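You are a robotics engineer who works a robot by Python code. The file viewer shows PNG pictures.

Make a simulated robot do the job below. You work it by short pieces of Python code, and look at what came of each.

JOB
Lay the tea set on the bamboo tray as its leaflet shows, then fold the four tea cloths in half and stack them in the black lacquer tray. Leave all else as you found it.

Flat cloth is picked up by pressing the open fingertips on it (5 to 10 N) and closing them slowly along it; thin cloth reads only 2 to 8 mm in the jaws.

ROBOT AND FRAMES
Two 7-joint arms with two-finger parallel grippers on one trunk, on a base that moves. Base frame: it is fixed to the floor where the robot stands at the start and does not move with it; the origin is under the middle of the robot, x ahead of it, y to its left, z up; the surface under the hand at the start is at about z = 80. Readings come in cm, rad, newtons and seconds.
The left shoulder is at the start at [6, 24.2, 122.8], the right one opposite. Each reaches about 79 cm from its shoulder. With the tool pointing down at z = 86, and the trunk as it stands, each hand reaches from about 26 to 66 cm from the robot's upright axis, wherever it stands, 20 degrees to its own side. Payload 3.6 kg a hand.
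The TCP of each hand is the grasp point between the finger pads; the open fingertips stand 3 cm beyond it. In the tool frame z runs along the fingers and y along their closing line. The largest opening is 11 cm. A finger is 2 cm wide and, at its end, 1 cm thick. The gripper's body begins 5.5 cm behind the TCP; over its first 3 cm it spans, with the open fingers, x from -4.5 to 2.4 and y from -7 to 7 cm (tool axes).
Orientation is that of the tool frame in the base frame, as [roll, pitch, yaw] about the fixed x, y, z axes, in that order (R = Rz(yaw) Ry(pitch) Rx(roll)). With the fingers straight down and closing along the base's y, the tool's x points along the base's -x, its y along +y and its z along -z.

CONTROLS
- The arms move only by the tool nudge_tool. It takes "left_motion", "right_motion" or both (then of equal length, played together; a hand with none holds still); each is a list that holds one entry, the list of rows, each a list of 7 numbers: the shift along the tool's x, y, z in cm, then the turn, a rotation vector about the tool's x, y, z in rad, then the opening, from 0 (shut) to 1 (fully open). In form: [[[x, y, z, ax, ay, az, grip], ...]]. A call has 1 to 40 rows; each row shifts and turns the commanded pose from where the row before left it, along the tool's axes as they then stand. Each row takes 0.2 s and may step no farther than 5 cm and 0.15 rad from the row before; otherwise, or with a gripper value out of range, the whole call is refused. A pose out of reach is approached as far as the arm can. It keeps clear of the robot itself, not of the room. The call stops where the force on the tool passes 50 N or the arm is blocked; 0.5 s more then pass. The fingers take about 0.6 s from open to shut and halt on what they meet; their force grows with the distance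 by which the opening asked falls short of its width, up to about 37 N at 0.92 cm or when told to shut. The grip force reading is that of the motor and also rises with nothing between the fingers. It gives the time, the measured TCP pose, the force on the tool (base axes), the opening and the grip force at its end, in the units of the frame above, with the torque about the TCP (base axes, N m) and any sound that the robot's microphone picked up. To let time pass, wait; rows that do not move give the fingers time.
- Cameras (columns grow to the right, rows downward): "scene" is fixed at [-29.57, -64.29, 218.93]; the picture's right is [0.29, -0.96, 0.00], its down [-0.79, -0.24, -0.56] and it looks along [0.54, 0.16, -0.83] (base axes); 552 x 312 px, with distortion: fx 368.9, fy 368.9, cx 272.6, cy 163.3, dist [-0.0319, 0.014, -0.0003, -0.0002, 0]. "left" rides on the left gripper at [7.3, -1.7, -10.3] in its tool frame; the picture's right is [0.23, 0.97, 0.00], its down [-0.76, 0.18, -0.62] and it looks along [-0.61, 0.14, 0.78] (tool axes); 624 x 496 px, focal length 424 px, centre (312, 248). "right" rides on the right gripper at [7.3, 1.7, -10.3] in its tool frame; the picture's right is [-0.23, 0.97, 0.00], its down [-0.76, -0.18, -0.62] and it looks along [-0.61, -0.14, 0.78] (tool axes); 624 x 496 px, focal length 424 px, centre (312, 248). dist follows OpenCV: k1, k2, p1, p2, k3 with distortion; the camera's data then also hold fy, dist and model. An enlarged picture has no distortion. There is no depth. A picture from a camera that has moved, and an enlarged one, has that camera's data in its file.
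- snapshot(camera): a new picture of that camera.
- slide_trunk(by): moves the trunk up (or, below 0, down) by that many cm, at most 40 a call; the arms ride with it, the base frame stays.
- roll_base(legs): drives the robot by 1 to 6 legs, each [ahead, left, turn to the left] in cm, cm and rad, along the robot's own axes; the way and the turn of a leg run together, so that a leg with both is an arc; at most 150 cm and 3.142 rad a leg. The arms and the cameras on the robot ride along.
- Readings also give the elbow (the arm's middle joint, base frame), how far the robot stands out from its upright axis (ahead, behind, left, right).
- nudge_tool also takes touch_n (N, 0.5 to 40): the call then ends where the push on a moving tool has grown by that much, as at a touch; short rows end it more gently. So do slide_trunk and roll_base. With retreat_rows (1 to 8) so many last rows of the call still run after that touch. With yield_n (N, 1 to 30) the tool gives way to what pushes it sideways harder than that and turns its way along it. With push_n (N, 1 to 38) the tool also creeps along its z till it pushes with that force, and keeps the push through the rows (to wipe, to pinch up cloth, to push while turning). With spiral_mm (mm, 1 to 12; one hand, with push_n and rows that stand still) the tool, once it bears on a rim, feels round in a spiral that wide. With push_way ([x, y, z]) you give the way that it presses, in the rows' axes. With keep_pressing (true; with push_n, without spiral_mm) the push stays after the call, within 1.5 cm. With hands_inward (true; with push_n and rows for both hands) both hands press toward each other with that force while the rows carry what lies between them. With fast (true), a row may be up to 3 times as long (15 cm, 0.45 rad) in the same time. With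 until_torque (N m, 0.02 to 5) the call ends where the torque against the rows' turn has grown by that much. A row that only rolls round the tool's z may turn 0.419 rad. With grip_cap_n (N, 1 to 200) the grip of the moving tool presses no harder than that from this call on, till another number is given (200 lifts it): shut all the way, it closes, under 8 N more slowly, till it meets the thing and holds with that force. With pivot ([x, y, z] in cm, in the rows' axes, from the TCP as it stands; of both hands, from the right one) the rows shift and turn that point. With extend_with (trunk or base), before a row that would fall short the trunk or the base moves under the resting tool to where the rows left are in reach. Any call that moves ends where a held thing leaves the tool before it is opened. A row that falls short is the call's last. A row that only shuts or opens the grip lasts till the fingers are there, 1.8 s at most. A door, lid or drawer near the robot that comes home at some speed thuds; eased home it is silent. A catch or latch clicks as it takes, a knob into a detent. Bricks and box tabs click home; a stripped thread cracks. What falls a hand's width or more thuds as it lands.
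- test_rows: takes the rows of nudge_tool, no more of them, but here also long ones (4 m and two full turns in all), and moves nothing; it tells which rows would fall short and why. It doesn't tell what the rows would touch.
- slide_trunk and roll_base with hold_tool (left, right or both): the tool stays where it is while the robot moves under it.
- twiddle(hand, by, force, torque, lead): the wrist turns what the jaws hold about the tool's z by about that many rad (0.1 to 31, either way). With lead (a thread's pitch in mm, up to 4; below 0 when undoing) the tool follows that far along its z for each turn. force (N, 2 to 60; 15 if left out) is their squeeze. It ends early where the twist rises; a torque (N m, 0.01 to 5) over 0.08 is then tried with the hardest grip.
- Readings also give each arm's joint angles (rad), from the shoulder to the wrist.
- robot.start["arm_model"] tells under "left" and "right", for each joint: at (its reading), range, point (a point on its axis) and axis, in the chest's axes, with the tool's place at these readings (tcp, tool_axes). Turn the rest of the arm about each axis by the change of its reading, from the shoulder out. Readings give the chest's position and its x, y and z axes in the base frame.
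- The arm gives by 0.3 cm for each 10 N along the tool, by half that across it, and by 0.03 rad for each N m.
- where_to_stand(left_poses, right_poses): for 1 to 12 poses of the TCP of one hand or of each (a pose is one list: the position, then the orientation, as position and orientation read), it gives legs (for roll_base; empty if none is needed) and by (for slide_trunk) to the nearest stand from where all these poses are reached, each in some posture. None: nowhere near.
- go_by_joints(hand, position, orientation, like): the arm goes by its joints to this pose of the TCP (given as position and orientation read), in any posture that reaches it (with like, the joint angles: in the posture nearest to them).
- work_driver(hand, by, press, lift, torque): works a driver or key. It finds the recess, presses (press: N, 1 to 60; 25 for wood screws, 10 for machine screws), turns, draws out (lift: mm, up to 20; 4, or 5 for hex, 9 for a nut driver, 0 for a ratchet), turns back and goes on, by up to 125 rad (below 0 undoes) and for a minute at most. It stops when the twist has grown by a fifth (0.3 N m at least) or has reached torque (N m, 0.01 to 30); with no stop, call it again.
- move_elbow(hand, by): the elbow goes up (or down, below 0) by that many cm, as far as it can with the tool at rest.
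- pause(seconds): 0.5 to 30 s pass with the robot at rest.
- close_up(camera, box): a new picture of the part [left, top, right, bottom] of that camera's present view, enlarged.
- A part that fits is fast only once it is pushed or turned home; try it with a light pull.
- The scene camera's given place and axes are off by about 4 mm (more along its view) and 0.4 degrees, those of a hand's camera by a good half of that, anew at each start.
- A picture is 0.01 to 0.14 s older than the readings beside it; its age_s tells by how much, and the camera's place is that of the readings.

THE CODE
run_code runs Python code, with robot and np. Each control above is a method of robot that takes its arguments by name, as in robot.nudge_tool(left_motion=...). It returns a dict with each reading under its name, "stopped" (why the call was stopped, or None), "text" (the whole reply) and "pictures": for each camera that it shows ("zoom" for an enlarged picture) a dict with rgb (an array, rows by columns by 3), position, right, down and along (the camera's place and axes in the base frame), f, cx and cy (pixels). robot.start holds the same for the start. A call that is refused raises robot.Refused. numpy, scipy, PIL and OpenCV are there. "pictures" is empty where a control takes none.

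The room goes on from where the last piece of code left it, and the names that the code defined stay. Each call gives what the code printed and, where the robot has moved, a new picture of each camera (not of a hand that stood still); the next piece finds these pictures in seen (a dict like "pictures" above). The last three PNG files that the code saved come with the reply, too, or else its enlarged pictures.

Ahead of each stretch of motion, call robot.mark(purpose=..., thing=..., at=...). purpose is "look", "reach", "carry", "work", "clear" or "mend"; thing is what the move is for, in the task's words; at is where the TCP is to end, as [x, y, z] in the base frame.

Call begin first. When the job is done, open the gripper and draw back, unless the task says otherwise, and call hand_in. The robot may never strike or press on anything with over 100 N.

Request:
begin()

```text
The code runs in /workdir/runs/start0.
clock: 0.0
left_position: [40.78, -2.49, 115.11]
left_orientation: [-3.141, -0.007, 3.141]
left_force: [0.0, 0.0, 0.0]
left_moment: [0.0, 0.0, 0.0]
left_gripper_width: 11.0
left_grasp_force: 0.1
left_joint angles: [1.986, 0.15, -1.56, 1.637, 2.524, -1.963, 2.136]
left_elbow: [35.8, 26.0, 132.3]
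right_position: [25.93, -37.53, 100.13]
right_orientation: [-3.133, -0.005, -3.14]
right_force: [0.0, 0.0, 0.0]
right_moment: [0.0, 0.0, 0.0]
right_gripper_width: 11.0
right_grasp_force: 0.2
right_joint angles: [0.166, 2.035, -0.475, 2.512, 1.847, -1.138, 1.134]
right_elbow: [7.89, -52.71, 135.79]
trunk travel left (down, up): [-34.4, 41.9]
robot x, y, heading: [0.12, -0.36, 0.001]
stands out: [47.0, 27.0, 31.0, 60.0]
chest position: [4.05, -0.01, 123.04]
chest axes: [[0.9938, 0.0, -0.1114], [0.0, 1.0, 0.0002], [0.1114, -0.0002, 0.9938]]
at 0 s; pictures: scene, right, left
```

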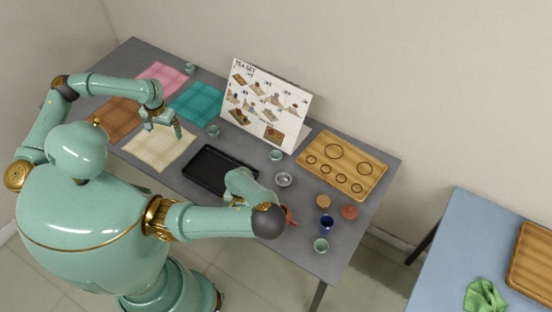

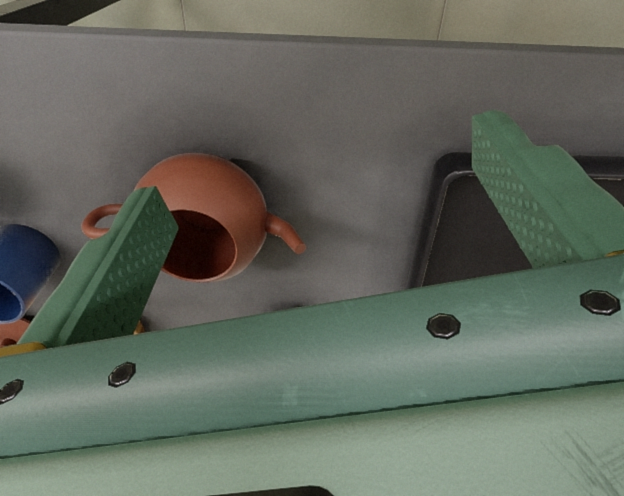

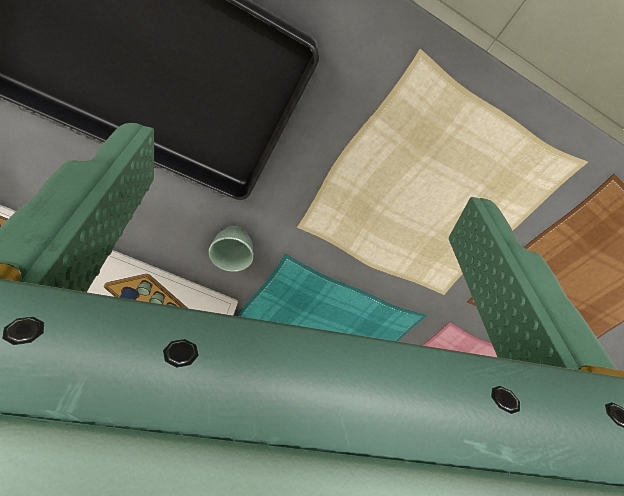

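```python
from PIL import Image
import cv2, json
print(robot.start.keys())
for k,v in robot.start.items():
    if k not in('pictures','text'): print(k, v)
for c,p in robot.start['pictures'].items():
    print(c,{k:v for k,v in p.items() if k!='rgb'})
def save(p,name,scale=1):
    im=Image.fromarray(p['rgb'] if isinstance(p,dict) else p)
    if scale!=1: im=im.resize((int(im.width*scale),int(im.height*scale)),Image.LANCZOS)
    im.save(name)
r=robot.close_up(camera='scene',box=[212,50,322,160]); z1=r['pictures']['zoom']; print(z1['rgb'].shape,{k:v for k,v in z1.items() if k!='rgb'})
save(z1,'a.png')
r=robot.close_up(camera='scene',box=[255,115,405,275]); z2=r['pictures']['zoom']; save(z2,'b.png')
r=robot.close_up(camera='scene',box=[70,30,270,210]); z3=r['pictures']['zoom']; save(z3,'c.png')
```

```text
dict_keys(['stopped', 'text', 'clock', 'left_position', 'left_orientation', 'left_force', 'left_moment', 'left_gripper_width', 'left_grasp_force', 'left_joint angles', 'left_elbow', 'right_position', 'right_orientation', 'right_force', 'right_moment', 'right_gripper_width', 'right_grasp_force', 'right_joint angles', 'right_elbow', 'trunk travel left (down, up)', 'robot x, y, heading', 'stands out', 'chest position', 'chest axes', 'pictures', 'arm_model'])
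stopped None
clock 0.0
left_position [40.78, -2.49, 115.11]
left_orientation [-3.141, -0.007, 3.141]
left_force [0.0, 0.0, 0.0]
left_moment [0.0, 0.0, 0.0]
left_gripper_width 11.0
left_grasp_force 0.1
left_joint angles [1.986, 0.15, -1.56, 1.637, 2.524, -1.963, 2.136]
left_elbow [35.8, 26.0, 132.3]
right_position [25.93, -37.53, 100.13]
right_orientation [-3.133, -0.005, -3.14]
right_force [0.0, 0.0, 0.0]
right_moment [0.0, 0.0, 0.0]
right_gripper_width 11.0
right_grasp_force 0.2
right_joint angles [0.166, 2.035, -0.475, 2.512, 1.847, -1.138, 1.134]
right_elbow [7.89, -52.71, 135.79]
trunk travel left (down, up) [-34.4, 41.9]
robot x, y, heading [0.12, -0.36, 0.001]
stands out [47.0, 27.0, 31.0, 60.0]
chest position [4.05, -0.01, 123.04]
chest axes [[0.9938, 0.0, -0.1114], [0.0, 1.0, 0.0002], [0.1114, -0.0002, 0.9938]]
arm_model {'left': {'at': [1.98671, 0.15062, -1.5605, 1.63625, 2.5234, -1.96297, 2.13593], 'range': [[-1.15192, 2.96706], [-0.40143, 2.56563], [-2.56563, 2.56563], [0.03491, 2.51327], [-2.86234, 2.86234], [-2.86234, 2.86234], [-3.00197, 3.00197]], 'point': [[1.95, 17.39, 0.02], [1.95, 24.19, 0.02], [10.41, 25.6, 3.76], [30.55, 26.0, 12.7], [33.88, 17.06, 14.28], [35.32, -2.45, 15.14], [35.9, -2.45, 9.67]], 'axis': [[0.0, -1.0, 0.0002], [-0.4045, 0.0002, 0.9146], [-0.9042, -0.1502, -0.3999], [0.4059, -0.0104, -0.9139], [-0.0737, 0.9963, -0.044], [-0.7804, 0.4629, 0.4204], [-0.1055, -0.0004, 0.9944]], 'slides': [False, False, False, False, False, False, False], 'tcp': [37.33, -2.44, -3.75], 'tool_axes': [[-0.9944, -0.0008, -0.1055], [-0.0008, 1.0, 0.0003], [0.1055, 0.0004, -0.9944]]}, 'right': {'at': [0.16563, 2.03523, -0.47421, 2.51101, 1.84603, -1.13795, 1.13394], 'range': [[-1.15192, 2.96706], [-0.40143, 2.56563], [-2.56563, 2.56563], [0.03491, 2.51327],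 [-2.86234, 2.86234], [-2.86234, 2.86234], [-3.00197, 3.00197]], 'point': [[1.95, -17.34, 0.03], [1.95, -24.15, 0.03], [1.25, -32.52, 4.16], [2.39, -52.64, 13.07], [10.17, -49.11, 8.55], [22.26, -37.33, -1.39], [22.84, -37.38, -6.86]], 'axis': [[0.0, -1.0, 0.0002], [-0.9862, 0.0, -0.1653], [-0.0741, -0.894, 0.4419], [0.3188, 0.3986, 0.8599], [0.617, 0.6015, -0.5075], [0.8332, -0.3699, -0.4111], [0.1058, -0.0088, -0.9943]], 'slides': [False, False, False, False, False, False, False], 'tcp': [24.27, -37.5, -20.28], 'tool_axes': [[-0.9944, -0.0011, -0.1058], [-0.0001, 1.0, -0.0088], [0.1058, -0.0088, -0.9943]]}}
scene {'position': array([-29.57, -64.29, 218.93]), 'right': array([ 0.2899, -0.9571,  0.    ]), 'down': array([-0.7904, -0.2394, -0.5638]), 'along': array([ 0.5396,  0.1635, -0.8259]), 'f': 368.9, 'cx': 272.6, 'cy': 163.3, 'fy': 368.9, 'dist': array([-0.0319,  0.014 , -0.0003, -0.0002,  0.    ]), 'model': 'radial', 'age_s': 0.096}
right {'position': array([ 18.68, -35.81, 110.43]), 'right': array([ 0.2272,  0.9738, -0.0097]), 'down': array([ 0.7654, -0.1723,  0.6201]), 'along': array([ 0.6021, -0.1484, -0.7845]), 'f': 424.3, 'cx': 312.0, 'cy': 248.0, 'age_s': 0.074}
left {'position': array([ 33.64,  -4.17, 125.38]), 'right': array([-0.227 ,  0.9739,  0.0022]), 'down': array([0.7656, 0.177 , 0.6185]), 'along': array([ 0.602 ,  0.1421, -0.7858]), 'f': 424.3, 'cx': 312.0, 'cy': 248.0, 'age_s': 0.1}
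(315, 552, 3) {'position': array([-29.57, -64.29, 218.93]), 'right': array([ 0.2899, -0.9571,  0.    ]), 'down': array([-0.7904, -0.2394, -0.5638]), 'along': array([ 0.5396,  0.1635, -0.8259]), 'f': 1051.3, 'cx': 291.9, 'cy': 323.9, 'age_s': 0.096}
at 0 s; pictures: a.png, b.png, c.png
```

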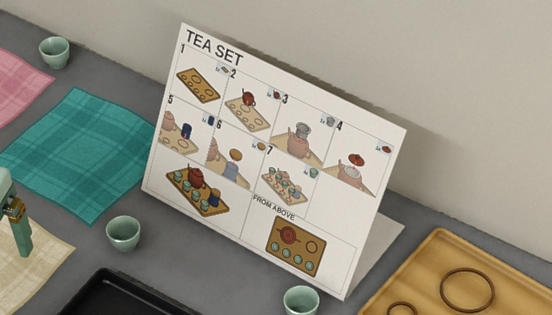

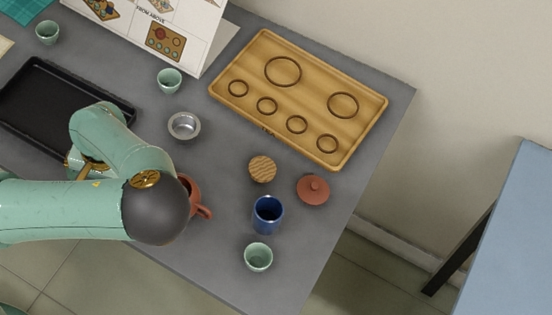

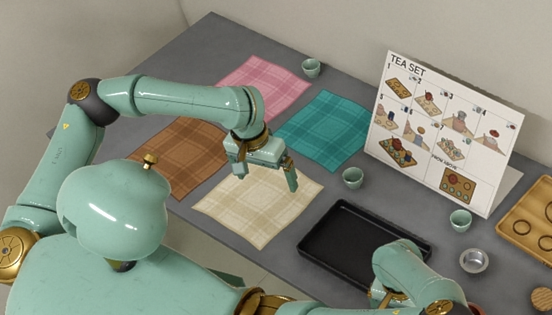

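```python
def zoom(cam,box,name=None,scale=1):
    r=robot.close_up(camera=cam,box=box); z=r['pictures']['zoom']
    if name: save(z,name,scale)
    return z
za=zoom('scene',[226,62,286,96],'a.png',2)
zb=zoom('scene',[256,76,316,122],'b.png',2)
zc=zoom('scene',[220,92,300,152],'c.png',2)
```

```text
at 0 s; pictures: a.png, b.png, c.png
```

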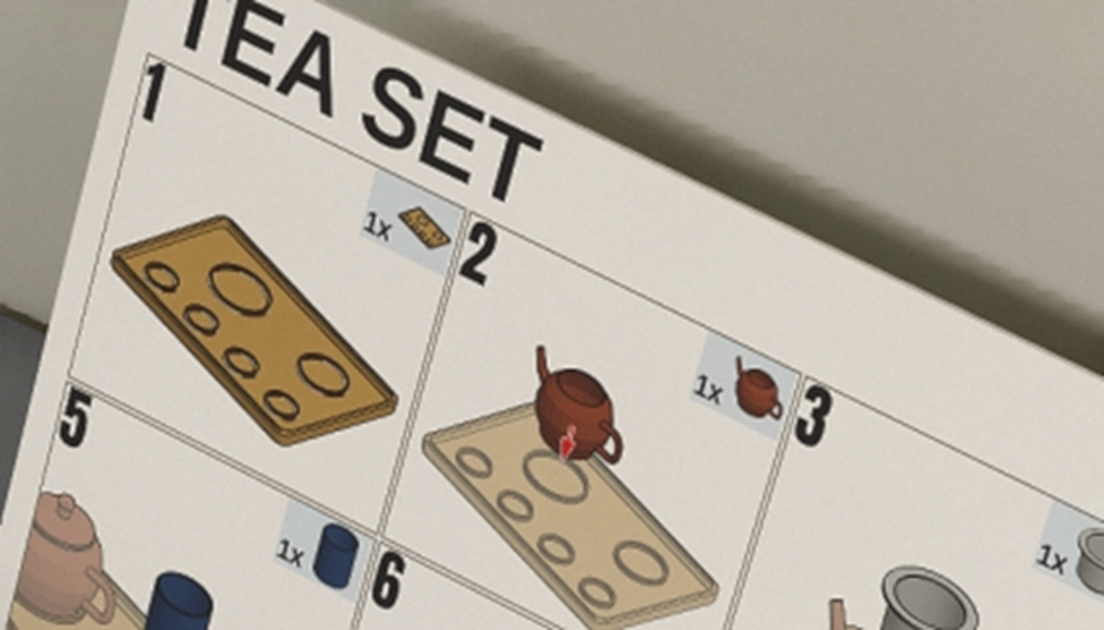

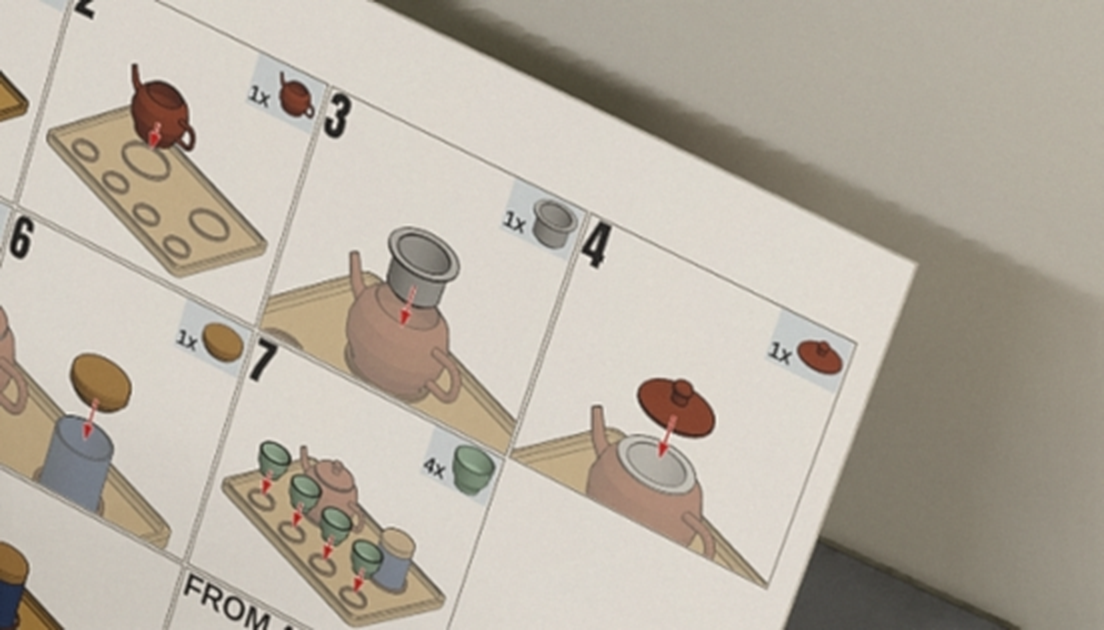

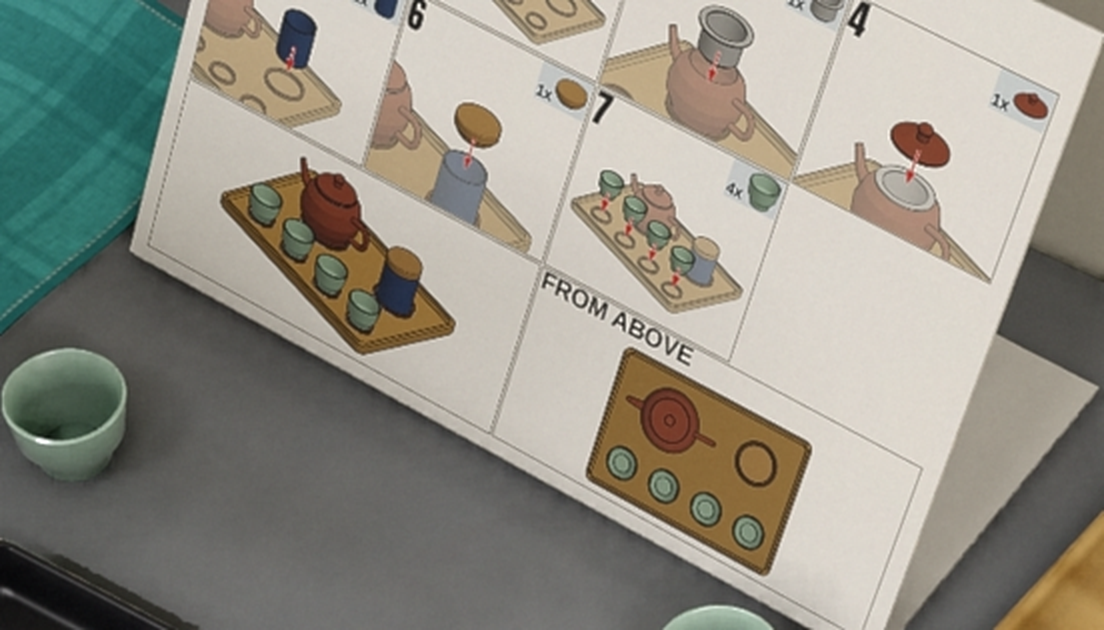

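```python
za=zoom('scene',[255,120,295,148],'a.png',2)
zb=zoom('scene',[290,122,394,206],'b.png',2)
zc=zoom('scene',[266,165,366,260],'c.png',2)
```

```text
at 0 s; pictures: a.png, b.png, c.png
```

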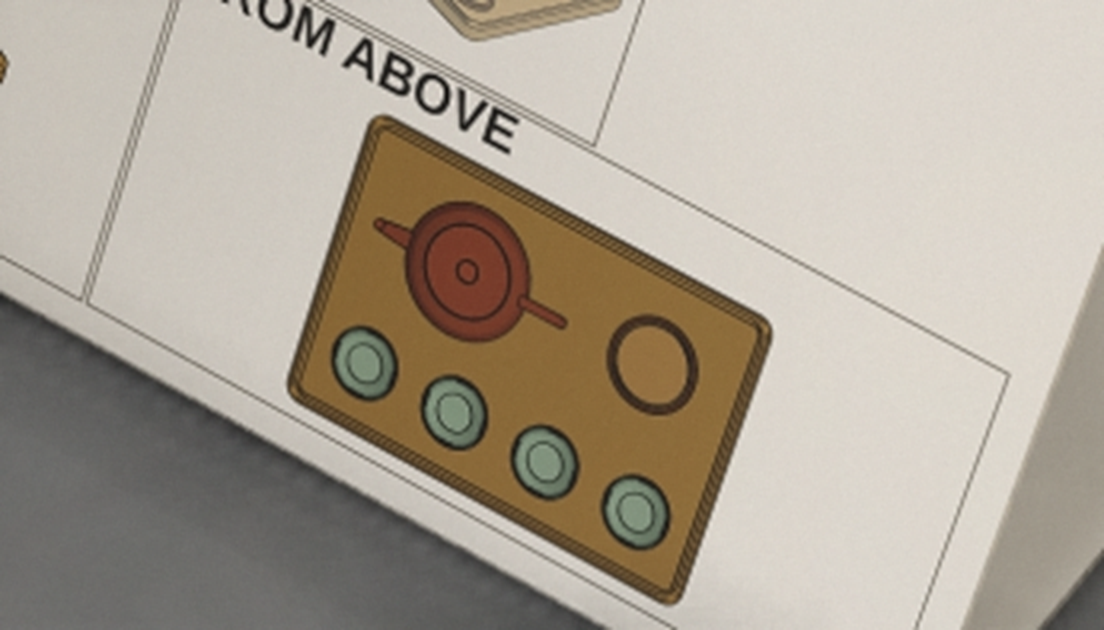

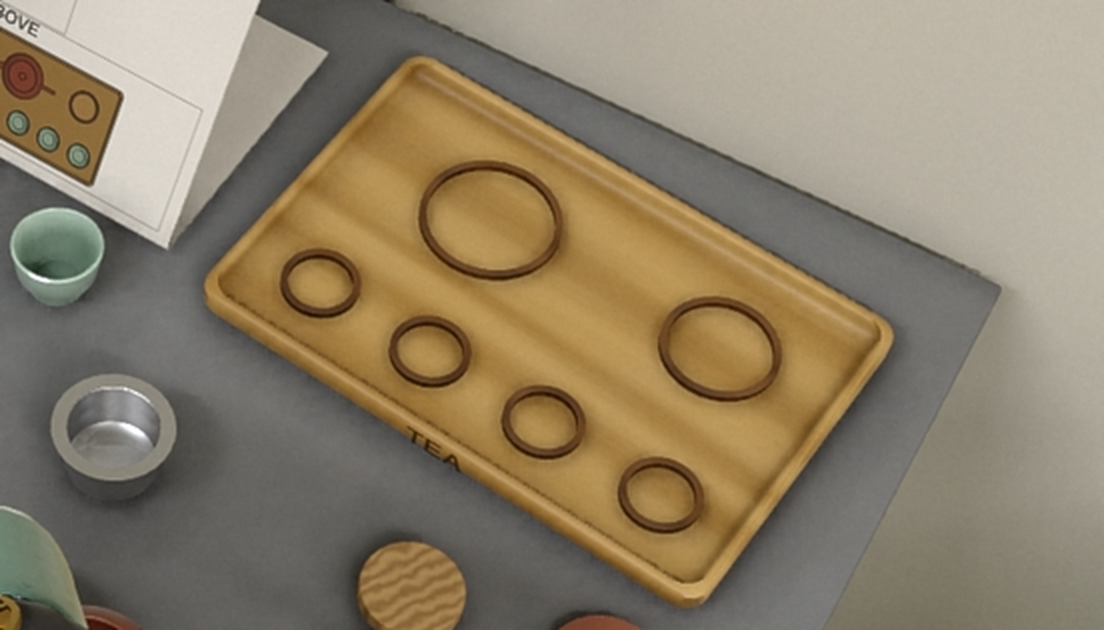

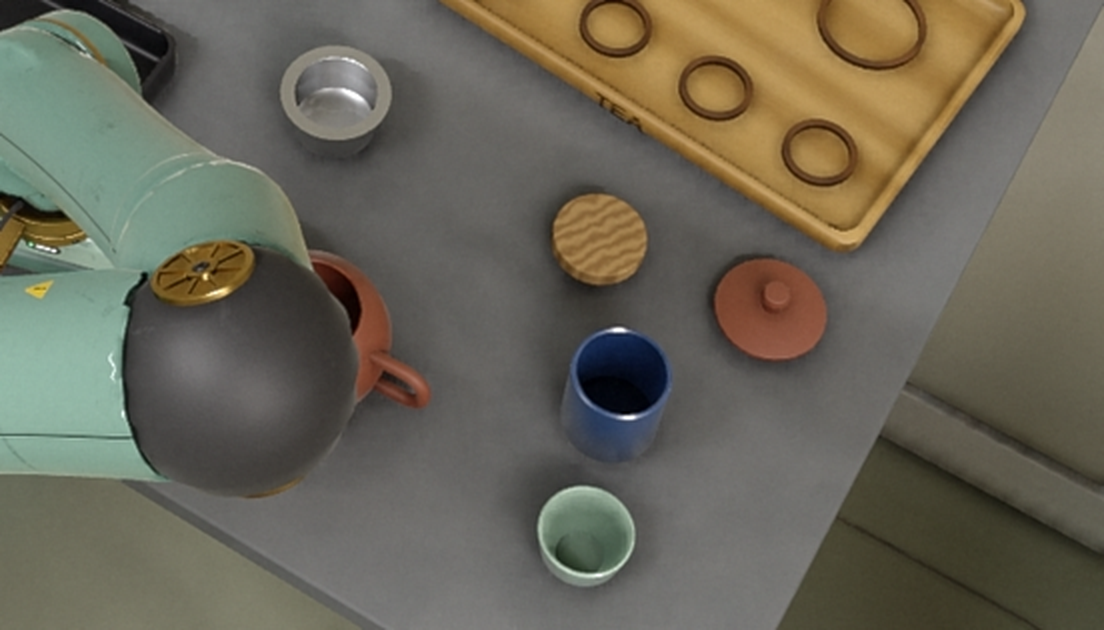

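```python
from scipy.spatial.transform import Rotation as Rot
from scipy.optimize import least_squares
def ray(p,u,v):
    x=(u-p['cx'])/p['f']; y=(v-p['cy'])/p.get('fy',p['f'])
    if 'dist' in p and p['dist'] is not None:
        K=np.array([[p['f'],0,p['cx']],[0,p.get('fy',p['f']),p['cy']],[0,0,1]])
        x,y=cv2.undistortPoints(np.array([[[u,v]]],float),K,np.array(p['dist'],float))[0,0]
    d=x*np.array(p['right'])+y*np.array(p['down'])+np.array(p['along'])
    return np.array(p['position'],float),d/np.linalg.norm(d)
def onz(p,u,v,z,s=1):
    # s: scale of displayed image
    o,d=ray(p,(u+0.5)/s-0.5 if s!=1 else u,(v+0.5)/s-0.5 if s!=1 else v); t=(z-o[2])/d[2]; return o+t*d
def proj(p,X):
    X=np.atleast_2d(np.array(X,float))-np.array(p['position'])
    x=X@np.array(p['right'])/(X@np.array(p['along'])); y=X@np.array(p['down'])/(X@np.array(p['along']))
    if 'dist' in p and p['dist'] is not None:
        k1,k2,p1,p2,k3=p['dist']; r2=x*x+y*y; k=1+k1*r2+k2*r2**2+k3*r2**3
        x,y=x*k+2*p1*x*y+p2*(r2+2*x*x), y*k+p1*(r2+2*y*y)+2*p2*x*y
    return np.stack([p['cx']+p['f']*x,p['cy']+p.get('fy',p['f'])*y],1)
def tri(obs):
    A=np.zeros((3,3));b=np.zeros(3);R=[]
    for p,u,v in obs:
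        o,d=ray(p,u,v); M=np.eye(3)-np.outer(d,d); A+=M;b+=M@o;R.append((M,o))
    X=np.linalg.solve(A,b); return X,[np.linalg.norm(M@(X-o)) for M,o in R]
S0=robot.start['pictures']
np.set_printoptions(precision=2,suppress=True,linewidth=150)
zb_tray=zb; zc_items=zc
for n,(u,v),z in [('ringpot',(492,220),81.2),('ringcaddy',(720,348),81.2),('r1',(320,283),81.2),('r2',(429,351),81.2),('r3',(543,422),81.2),('r4',(661,494),81.2),('c',(418,55),82),('c',(897,330),82),('c',(697,603),82),('c',(200,290),82),('cupA',(57,242),84),('strainer',(114,427),84),('tablecorner',(1001,289),80)]:
    print(n,onz(zb,u,v,z,2))
for n,(u,v),z in [('caddylid',(600,236),82),('potlid',(771,308),81),('caddy',(620,373),88),('cupB',(586,528),84),('strainer',(335,92),84)]:
    print(n,onz(zc,u,v,z,2))
print('cupC',onz(S0['scene'],213,130,84),onz(S0['left'],232,254,84))
print('cupD',onz(S0['scene'],189,67,84))
zr=zoom('right',[60,120,330,320],'a.png',2)
zl=zoom('left',[170,20,624,380],'b.png',2)
zs=zoom('scene',[80,50,235,180],'c.png',2)
```

```text
ringpot [ 75.08 -62.31  81.2 ]
ringcaddy [ 69.68 -77.31  81.2 ]
r1 [ 67.35 -53.22  81.2 ]
r2 [ 64.4  -60.64  81.2 ]
r3 [ 61.43 -68.14  81.2 ]
r4 [ 58.56 -75.62  81.2 ]
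c [ 86.03 -55.14  82.  ]
c [ 73.47 -87.19  82.  ]
c [ 51.59 -78.67  82.  ]
c [ 64.18 -46.45  82.  ]
cupA [ 63.71 -37.53  84.  ]
strainer [ 52.07 -44.43  84.  ]
tablecorner [ 79.89 -93.28  80.  ]
caddylid [ 47.85 -63.17  82.  ]
potlid [ 46.5  -74.59  81.  ]
caddy [ 35.85 -66.32  88.  ]
cupB [ 27.58 -66.57  84.  ]
strainer [ 52.13 -44.33  84.  ]
cupC [68.65 -5.11 84.  ] [68.54 -6.25 84.  ]
cupD [105.85  24.    84.  ]
at 0 s; pictures: a.png, b.png, c.png
```

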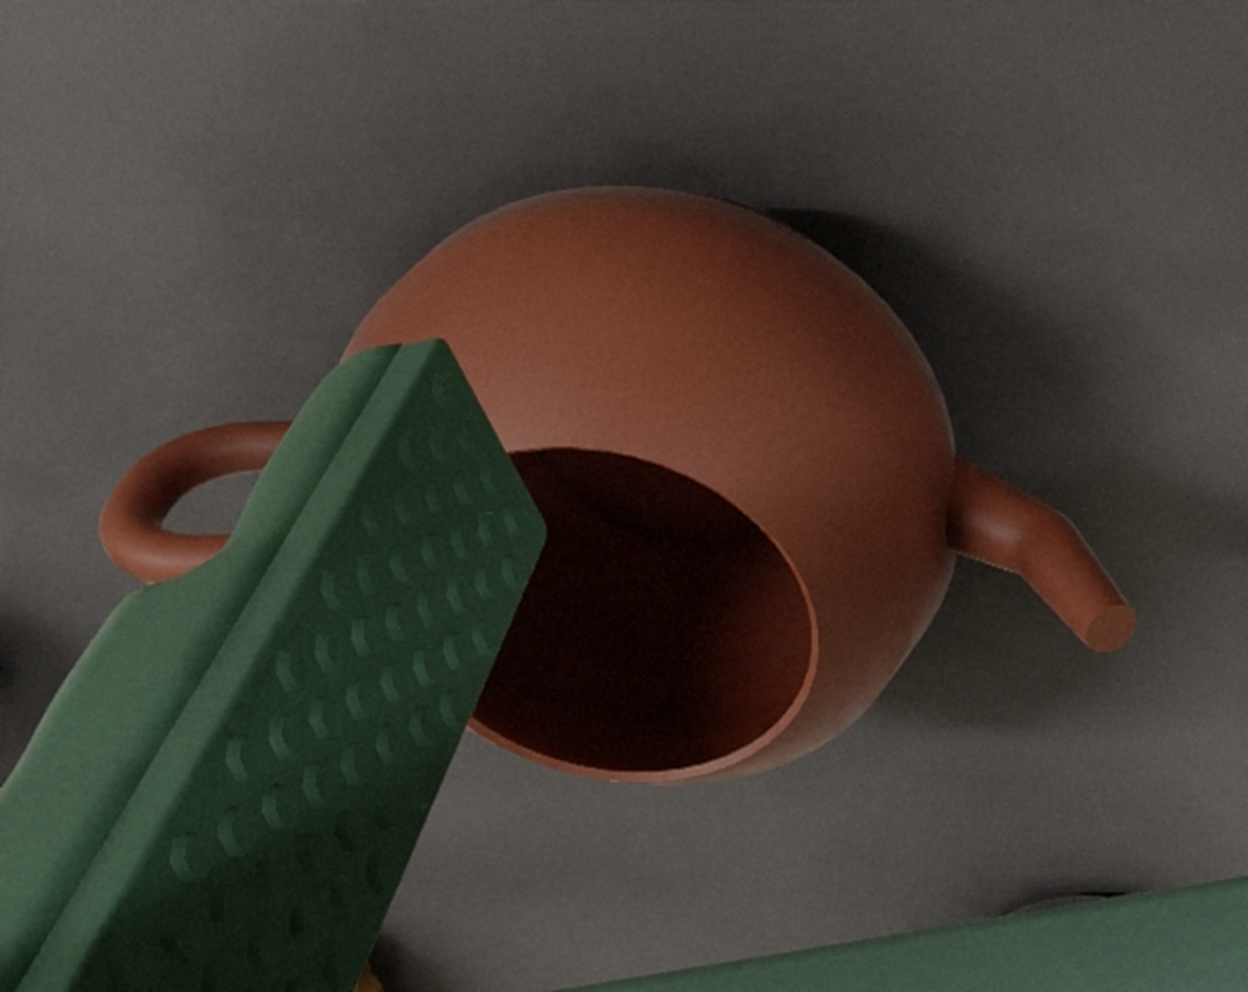

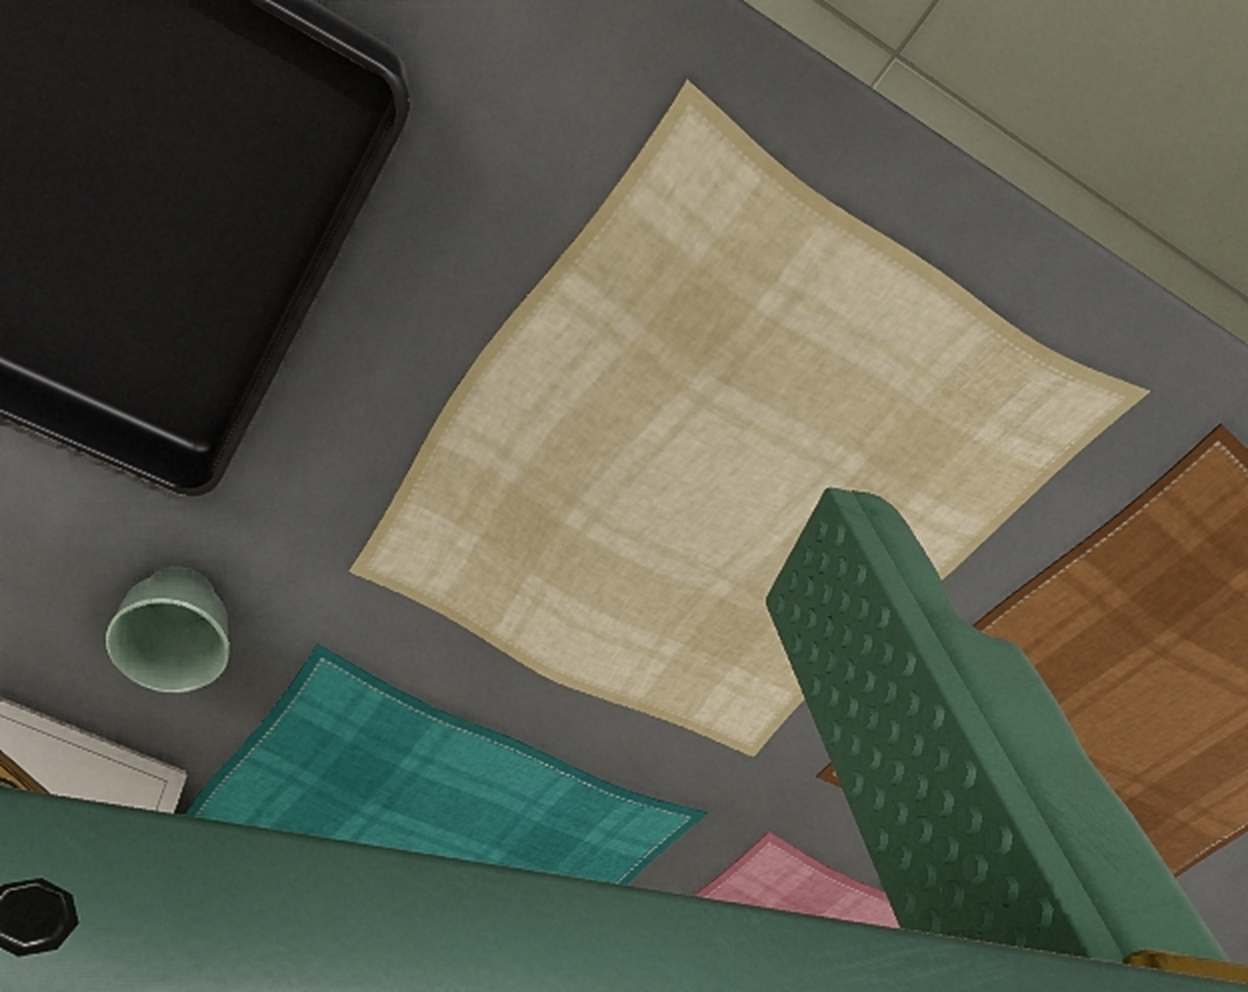

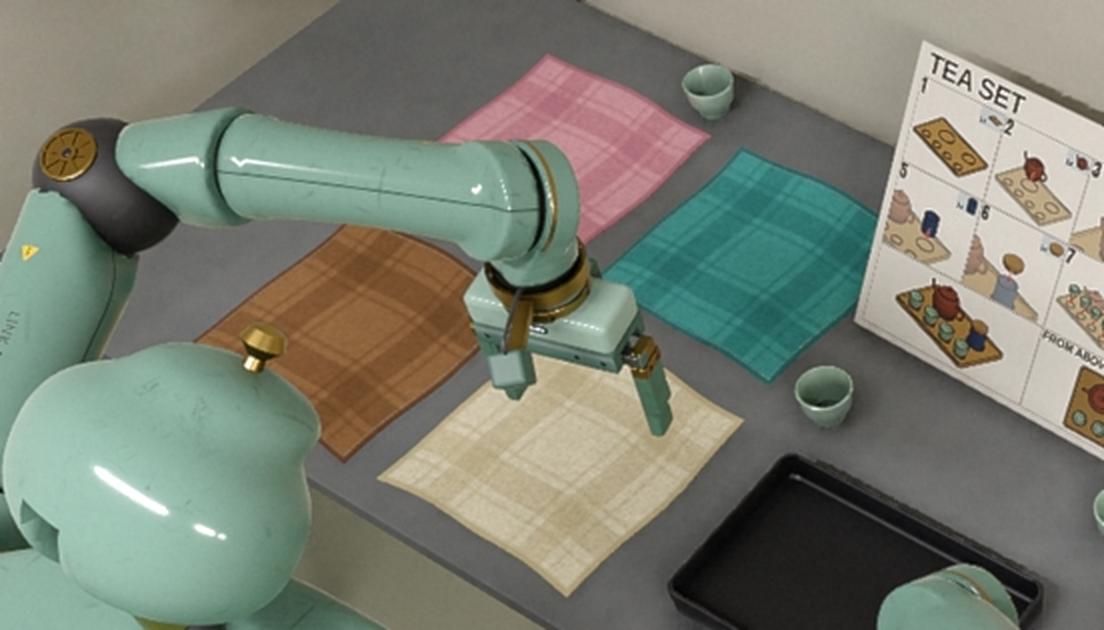

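```python
def h(u,v,s=2): return ((u+.5)/s-.5,(v+.5)/s-.5)
for n,a,b in [('beige near-right',(688,79),(568,597)),('beige near-left',(1149,391),(377,478)),('beige far-right',(350,571),(744,420)),('teal near right',(318,644),(769,383)),('brown near right',(1221,424),(345,462)),('cupC rim',(167,644),(824,388)),]:
    X,r=tri([(zl,*h(*a)),(zs,*h(*b))]); print(n,X,np.array(r),onz(zl,*a,80,2),onz(zs,*b,80,2))
def topview(p,x0,x1,y0,y1,z,res=8):
    # image: up=+x, left=+y
    xs=np.arange(x1,x0,-1/res); ys=np.arange(y1,y0,-1/res)
    XX,YY=np.meshgrid(xs,ys,indexing='ij')
    P=np.stack([XX.ravel(),YY.ravel(),np.full(XX.size,z)],1)
    uv=proj(p,P).astype(np.float32).reshape(len(xs),len(ys),2)
    im=cv2.remap(p['rgb'],uv[...,0],uv[...,1],cv2.INTER_CUBIC)
    return im
def grid(im,x0,x1,y0,y1,res,step=10):
    im=im.copy(); ov=im.copy()
    for x in np.arange(np.ceil(x0/step)*step,x1,step):
        r=int(round((x1-x)*res)); cv2.line(ov,(0,r),(im.shape[1],r),(255,255,0),1); 
    for y in np.arange(np.ceil(y0/step)*step,y1,step):
        c=int(round((y1-y)*res)); cv2.line(ov,(c,0),(c,im.shape[0]),(255,255,0),1)
    im=cv2.addWeighted(im,.7,ov,.3,0)
    for x in np.arange(np.ceil(x0/step)*step,x1,step):
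        r=int(round((x1-x)*res)); cv2.putText(im,'%g'%x,(2,r-2),0,.4,(255,255,0),1)
    for y in np.arange(np.ceil(y0/step)*step,y1,step):
        c=int(round((y1-y)*res)); cv2.putText(im,'%g'%y,(c+2,12),0,.4,(255,255,0),1)
    return im
zall=zoom('scene',[30,20,420,300])
save(grid(topview(zall,0,140,-110,80,80,6),0,140,-110,80,6),'a.png')
```

```text
beige near-right [40.87  8.77 81.38] [0.48 0.48] [41.37  8.76 80.  ] [41.32  9.93 80.  ]
beige near-left [49.68 35.5  77.24] [0.48 0.48] [48.52 32.67 80.  ] [48.45 34.1  80.  ]
beige far-right [63.05  0.92 83.52] [0.06 0.06] [65.45  1.35 80.  ] [65.53  2.64 80.  ]
teal near right [67.98  0.43 83.24] [0.31 0.31] [70.19  0.71 80.  ] [70.7   2.13 80.  ]
brown near right [50.36 39.51 77.47] [0.43 0.43] [49.21 36.71 80.  ] [49.28 38.12 80.  ]
cupC rim [66.93 -6.28 86.21] [0.21 0.21] [71.89 -6.65 80.  ] [71.71 -3.47 80.  ]
at 0 s; pictures: a.png
```

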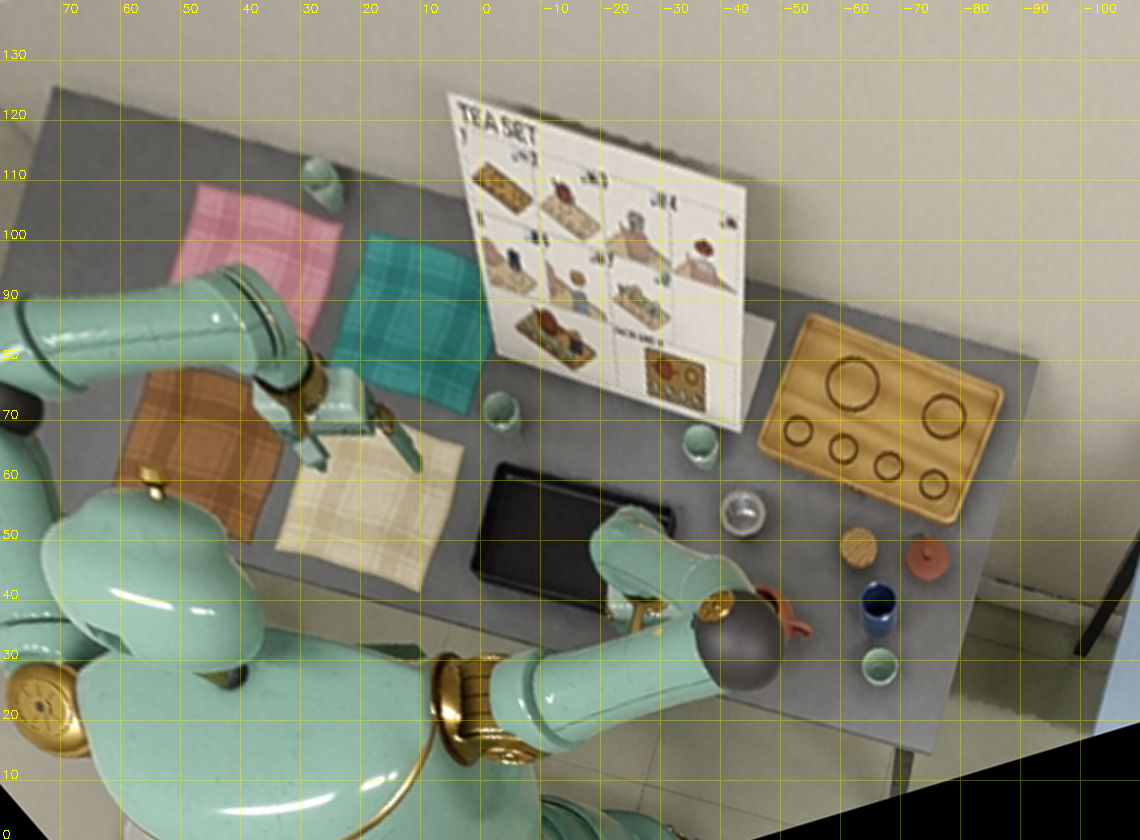

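```python
import math
# table edges
pts=[onz(zb_tray,1001,289,80,2),onz(zb_tray,400,10,80,2),onz(zs,590,5,80,2),onz(zs,340,3,80,2),onz(zs,555,627,80,2),onz(zs,310,485,80,2),onz(zc_items,130,483,80,2),onz(zc_items,380,625,80,2),onz(zl,745,0,80,2),onz(zl,1247,343,80,2),onz(S0['right'],0,25,80),onz(S0['right'],623,47,80)]
TH=-0.272
def T(p): 
    c,s=math.cos(TH),math.sin(TH); p=np.array(p,float); q=p.copy(); q[0]=c*p[0]+s*p[1]; q[1]=-s*p[0]+c*p[1]; return q
def B(q):
    c,s=math.cos(TH),math.sin(TH); q=np.array(q,float); p=q.copy(); p[0]=c*q[0]-s*q[1]; p[1]=s*q[0]+c*q[1]; return p
for p in pts: print(p,T(p))
def ori(yaw): return [math.pi,0,math.pi+yaw]
def pose(p,yaw): return list(map(float,p))+ori(yaw)
def wts(**k):
    r=robot.where_to_stand(**k); print(r['text']); return r
wts(right_poses=[pose([75.1,-63.3,86],TH+1.57)])
wts(right_poses=[pose([75.1,-63.3,86],TH-1.57)])
wts(right_poses=[pose([75.1,-63.3,86],TH)])
wts(right_poses=[pose([75.1,-63.3,100],TH+1.57),pose([75.1,-63.3,86],TH+1.57),pose([35.5,-45,85],TH+1.57),pose([69.7,-78.3,100],TH),pose([27.6,-67.6,84],TH),pose([46.5,-75.6,83],TH),pose([63.7,-38.5,84],TH)])
wts(left_poses=[pose([105.8,23,84],TH)])
wts(left_poses=[pose([108,47,82],TH)])
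```

```text
[ 79.89 -93.28  80.  ] [102.01 -68.39  80.  ]
[ 91.13 -53.04  80.  ] [102.03 -26.61  80.  ]
[118.95  45.93  80.  ] [102.24  76.2   80.  ]
[110.55  74.94  80.  ] [ 86.35 101.89  80.  ]
[37.98  9.58 80.  ] [34.02 19.43 80.  ]
[45.8  39.92 80.  ] [33.39 50.76 80.  ]
[ 24.05 -39.49  80.  ] [ 33.78 -31.57  80.  ]
[ 19.91 -56.37  80.  ] [ 34.32 -48.95  80.  ]
[38.53  9.72 80.  ] [34.5  19.72 80.  ]
[45.67 35.29 80.  ] [34.51 46.26 80.  ]
[ 19.58 -57.16  80.  ] [ 34.22 -49.79  80.  ]
[ 30.06 -17.67  80.  ] [33.71 -8.94 80.  ]
legs: [[15.0, -30.0, 0.0], [0.0, 0.0, 0.262]]
by: -10.0
legs: [[15.0, -30.0, 0.0], [0.0, 0.0, 0.262]]
by: -10.0
legs: [[15.0, -30.0, 0.0], [0.0, 0.0, 0.262]]
by: -10.0
legs: [[15.0, -30.0, 0.0], [0.0, 0.0, 0.524]]
by: 10.0
legs: [[30.0, 22.5, 0.0], [0.0, 0.0, -1.047]]
by: -10.0
legs: [[37.5, 45.0, 0.0], [0.0, 0.0, -1.047]]
by: -10.0
at 0 s; pictures: scene
```

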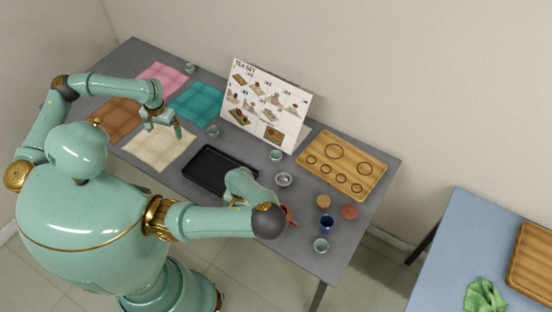

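```python
z=zoom('scene',[0,110,340,312],'a.png',2)
print(robot.start['text'][:3000])
def Rm(o): return Rot.from_euler('xyz',o).as_matrix()
st={k:v for k,v in robot.start.items()}
def rows_to(hand,targets,cur=None,grip=1):
    p=np.array(st[hand+'_position']) if cur is None else np.array(cur[0]); R=Rm(st[hand+'_orientation']) if cur is None else cur[1]
    rows=[]
    for q,Q in targets:
        rows.append(list(R.T@(np.array(q)-p))+list(Rot.from_matrix(R.T@Q).as_rotvec())+[grip]); p=np.array(q);R=Q
    return [[list(map(float,r)) for r in rows]]
def Rd(yaw): return Rm(ori(yaw))
for x in (60,66,70,74,78,82):
    r=robot.test_rows(right_motion=rows_to('right',[([x,-24,86],Rd(0))])); print(x,r['text'])
```

```text
clock: 0.0
left_position: [40.78, -2.49, 115.11]
left_orientation: [-3.141, -0.007, 3.141]
left_force: [0.0, 0.0, 0.0]
left_moment: [0.0, 0.0, 0.0]
left_gripper_width: 11.0
left_grasp_force: 0.1
left_joint angles: [1.986, 0.15, -1.56, 1.637, 2.524, -1.963, 2.136]
left_elbow: [35.8, 26.0, 132.3]
right_position: [25.93, -37.53, 100.13]
right_orientation: [-3.133, -0.005, -3.14]
right_force: [0.0, 0.0, 0.0]
right_moment: [0.0, 0.0, 0.0]
right_gripper_width: 11.0
right_grasp_force: 0.2
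right_joint angles: [0.166, 2.035, -0.475, 2.512, 1.847, -1.138, 1.134]
right_elbow: [7.89, -52.71, 135.79]
trunk travel left (down, up): [-34.4, 41.9]
robot x, y, heading: [0.12, -0.36, 0.001]
stands out: [47.0, 27.0, 31.0, 60.0]
chest position: [4.05, -0.01, 123.04]
chest axes: [[0.9938, 0.0, -0.1114], [0.0, 1.0, 0.0002], [0.1114, -0.0002, 0.9938]]
60 every row is in reach
66 right hand would fall short: row 1 (row 1: the arm is stretched; short by 2.4 cm and 0.0 rad; the last pose is in reach with the trunk moved by -15.0 cm; with extend_with the robot looks for a place from which the rows are in reach)
70 right hand would fall short: row 1 (row 1: the arm is stretched; short by 6.4 cm and 0.0 rad; the last pose is in reach with the trunk moved by -25.0 cm; with extend_with the robot looks for a place from which the rows are in reach)
74 right hand would fall short: row 1 (row 1: the arm is stretched; short by 10.5 cm and 0.0 rad; the last pose is in reach with the trunk moved by -25.0 cm; with extend_with the robot looks for a place from which the rows are in reach)
78 right hand would fall short: row 1 (row 1: the arm is stretched; short by 14.4 cm and 0.0 rad; no clear posture reaches the last pose from here; it does with the base 10.0 cm ahead and 0.0 to the left and the trunk moved by -30.0; with extend_with the robot looks for a place from which the rows are in reach)
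82 right hand would fall short: row 1 (row 1: the arm is stretched; short by 18.4 cm and 0.0 rad; no clear posture reaches the last pose from here; it does with the base 10.0 cm ahead and 0.0 to the left and the trunk moved by -30.0; with extend_with the robot looks for a place from which the rows are in reach)
at 0 s; pictures: scene, a.png
```

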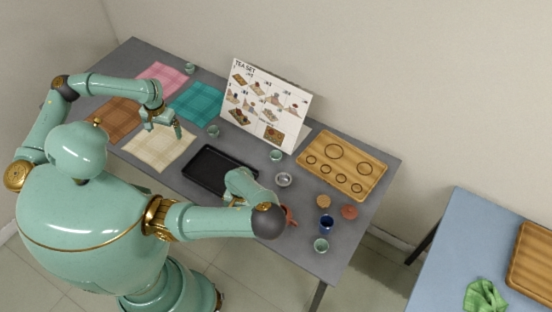

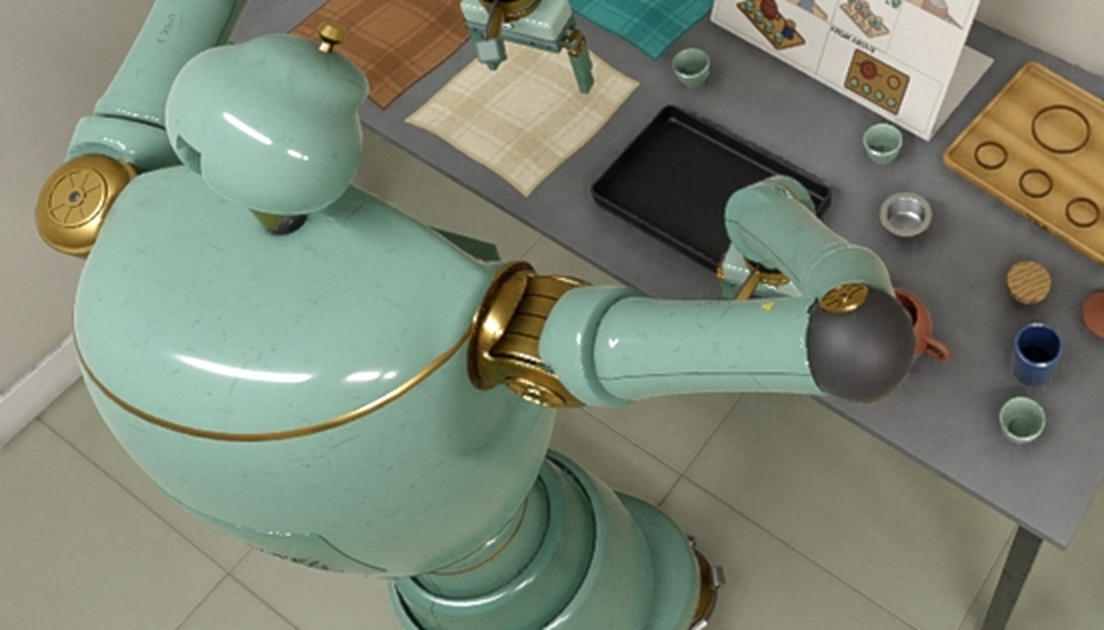

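```python
zrob=z
def axisdist(p,u,v,ax=(0.12,-0.36)):
    o,d=ray(p,*h(u,v)); a=np.array(ax)-o[:2]; t=a@d[:2]/(d[:2]@d[:2]); X=o+t*d; return np.linalg.norm(X[:2]-ax),X
for uv in [(565,470),(590,500),(620,520),(625,560),(660,510),(700,560),(720,580),(555,420),(550,460),(530,510),(400,580),(392,610),(480,555),(75,330),(130,440),(250,540)]:
    print(uv,*axisdist(zrob,*uv))
z2=zoom('scene',[100,200,260,312],'a.png',2)
im=zrob['rgb'].copy(); im=cv2.resize(im,None,fx=2,fy=2,interpolation=cv2.INTER_CUBIC)
a=np.linspace(0,2*np.pi,80)
for zz,rr in [(10,27),(30,20),(50,15),(70,12),(80,12),(90,15)]:
    uv=proj(zrob,np.stack([rr*np.cos(a),rr*np.sin(a),0*a+zz],1))*2
    cv2.polylines(im,[uv.astype(np.int32)],True,(255,0,0),1); cv2.putText(im,str(zz),tuple(uv[60].astype(int)),0,.5,(255,255,0),1)
save(im,'b.png')
```

```text
(565, 470) 11.876525692295974 [ 9.89 -7.11 63.52]
(590, 500) 12.499098627817498 [10.34 -7.55 49.4 ]
(620, 520) 14.673836610102327 [11.85 -9.18 36.32]
(625, 560) 11.985382999424171 [ 9.97 -7.18 17.5 ]
(660, 510) 20.818948140934353 [ 15.57 -14.31  34.87]
(700, 560) 23.250241981679878 [ 16.8  -16.56   3.39]
(720, 580) 25.137903537706883 [ 17.64 -18.38 -11.98]
(555, 420) 14.203177751341377 [11.53 -8.82 79.39]
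(550, 460) 10.978313302501844 [ 9.24 -6.48 68.79]
(530, 510) 5.055903647698261 [ 4.54 -2.81 57.91]
(400, 580) 11.924503300283428 [-11.39   2.76  73.51]
(392, 610) 15.089096467945412 [-14.61   2.92  71.19]
(480, 555) 3.5888782671143153 [-3.21  0.98 57.97]
(75, 330) 11.72468298428274 [-11.19   2.74 143.24]
(130, 440) 15.60049501651351 [-15.13   2.92 130.81]
(250, 540) 16.974623633875005 [-16.54   2.87 107.72]
at 0 s; pictures: a.png, b.png
```

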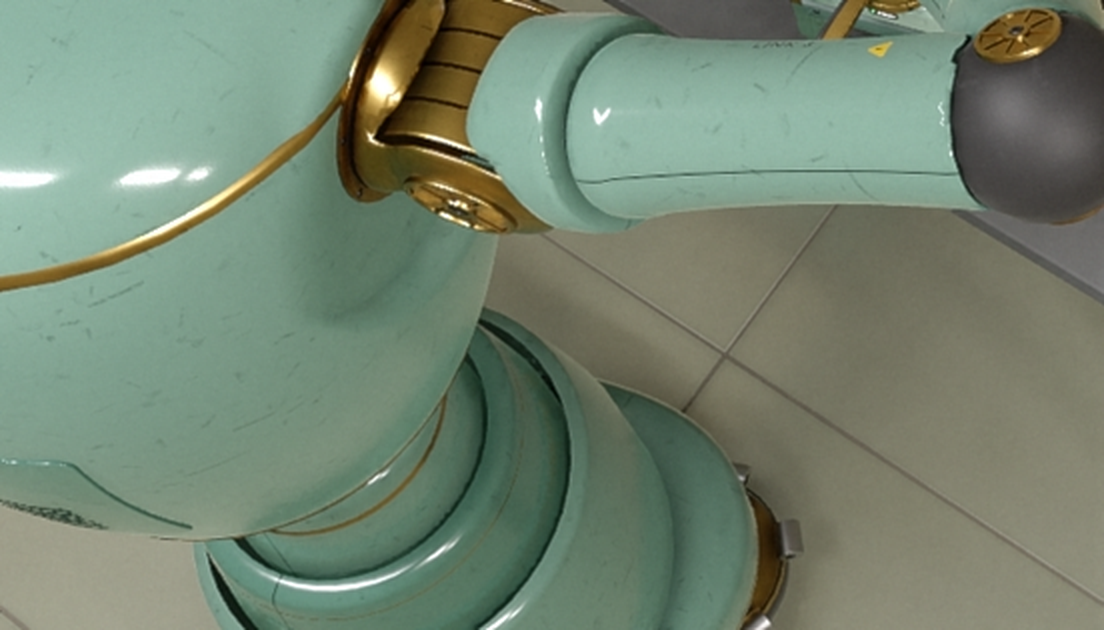

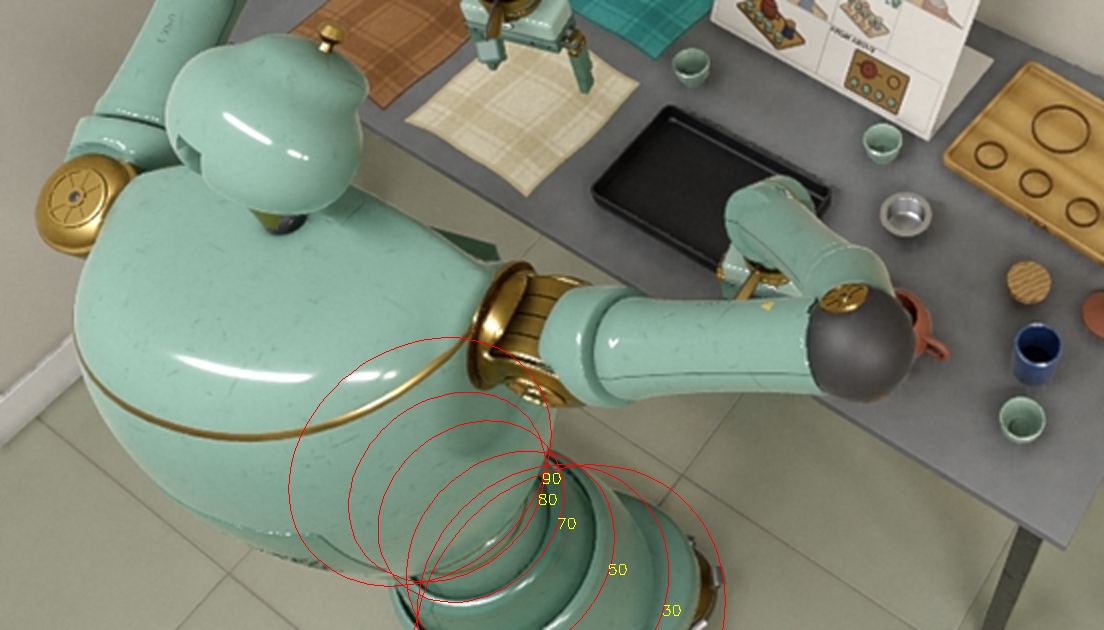

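```python
def Rz(a): return Rot.from_euler('z',a).as_matrix()
def equiv(stand,p,R):
    # stand: (u,v,heading rel. table)
    b=B([stand[0],stand[1],0]); hd=stand[2]+TH
    x,y,h0=st['robot x, y, heading']
    Q=Rz(h0-hd)
    return Q@(np.array(p)-b)+np.array([x,y,0]),Q@R
def test(hand,stand,seq):
    tg=[equiv(stand,B(q),Rd(TH+yaw) if np.isscalar(yaw) else yaw) for q,yaw in seq]
    r=robot.test_rows(**{hand+'_motion':rows_to(hand,tg)}); return r['text']
for stand in [(16,-25,0.785),(16,-22,0.7),(15,-25,0.9)]:
    y=0.785
    seq=[((70,-40,100),1.57),((89.3,-40.8,98),1.57),((89.3,-40.8,86),1.57),((89.3,-40.8,98),1.57),((62.4,-29.7,95),y),((62.4,-29.7,85),y),((89.3,-40.8,99),y),((65,-60,95),y),((65,-60,84),y),((52.6,-55,98),y),((52.6,-55,88),y),((88.2,-56.7,100),y),((88.2,-56.7,88),y),((63.3,-49,95),y),((63.3,-49,83),y),((44.8,-57.7,95),y),((44.8,-57.7,84),y),((71.7,-20,92),y),((71.7,-20,84),y)]
    print(stand,test('right',stand,seq))
# pot measure
rim=[(515,455),(560,447),(620,451),(700,481),(765,528),(805,585),(818,640),(806,700),(770,742),(700,775),(640,781),(560,769),(500,742),(470,720)]
def circfit(P):
    P=np.array(P)[:,:2]; A=np.c_[2*P,np.ones(len(P))]; s=np.linalg.lstsq(A,(P**2).sum(1),rcond=None)[0]; r=np.sqrt(s[2]+s[0]**2+s[1]**2); return s[:2],r,np.std(np.linalg.norm(P-s[:2],axis=1))
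for z in (86,87,88,89):
    print(z,circfit([onz(zr,*q,z,2) for q in rim]),onz(zr,1110,628,z,2))
print(tri([(zr,*h(105,535)),(zc_items,*h(428,398))]))
```

```text
(16, -25, 0.785) right hand would fall short: row 16 (row 16: joint 4 at its end (1 is at the shoulder); short by 4.2 cm and 0.0 rad; another posture of the arm reaches the last pose; with extend_with the robot looks for a place from which the rows are in reach)
(16, -22, 0.7) every row is in reach
(15, -25, 0.9) right hand would fall short: row 18, 19 (row 18: joint 2, 5 at its end (1 is at the shoulder); short by 13.0 cm and 0.017 rad; another posture of the arm reaches the last pose; with extend_with the robot looks for a place from which the rows are in reach)
86 (array([ 35.47, -49.1 ]), np.float64(3.3624823916541677), np.float64(0.020384727875689932)) [ 37.28 -41.3   86.  ]
87 (array([ 34.78, -48.55]), np.float64(3.2248449626061033), np.float64(0.01955031412719865)) [ 36.52 -41.07  87.  ]
88 (array([ 34.09, -48.01]), np.float64(3.0872075335582374), np.float64(0.018715900378708062)) [ 35.76 -40.85  88.  ]
89 (array([ 33.41, -47.47]), np.float64(2.9495701045099034), np.float64(0.017881486630218095)) [ 34.99 -40.62  89.  ]
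(array([ 31.92, -55.79,  86.21]), [np.float64(0.05579522367947903), np.float64(0.055795223679486194)])
at 0 s; pictures: scene
```

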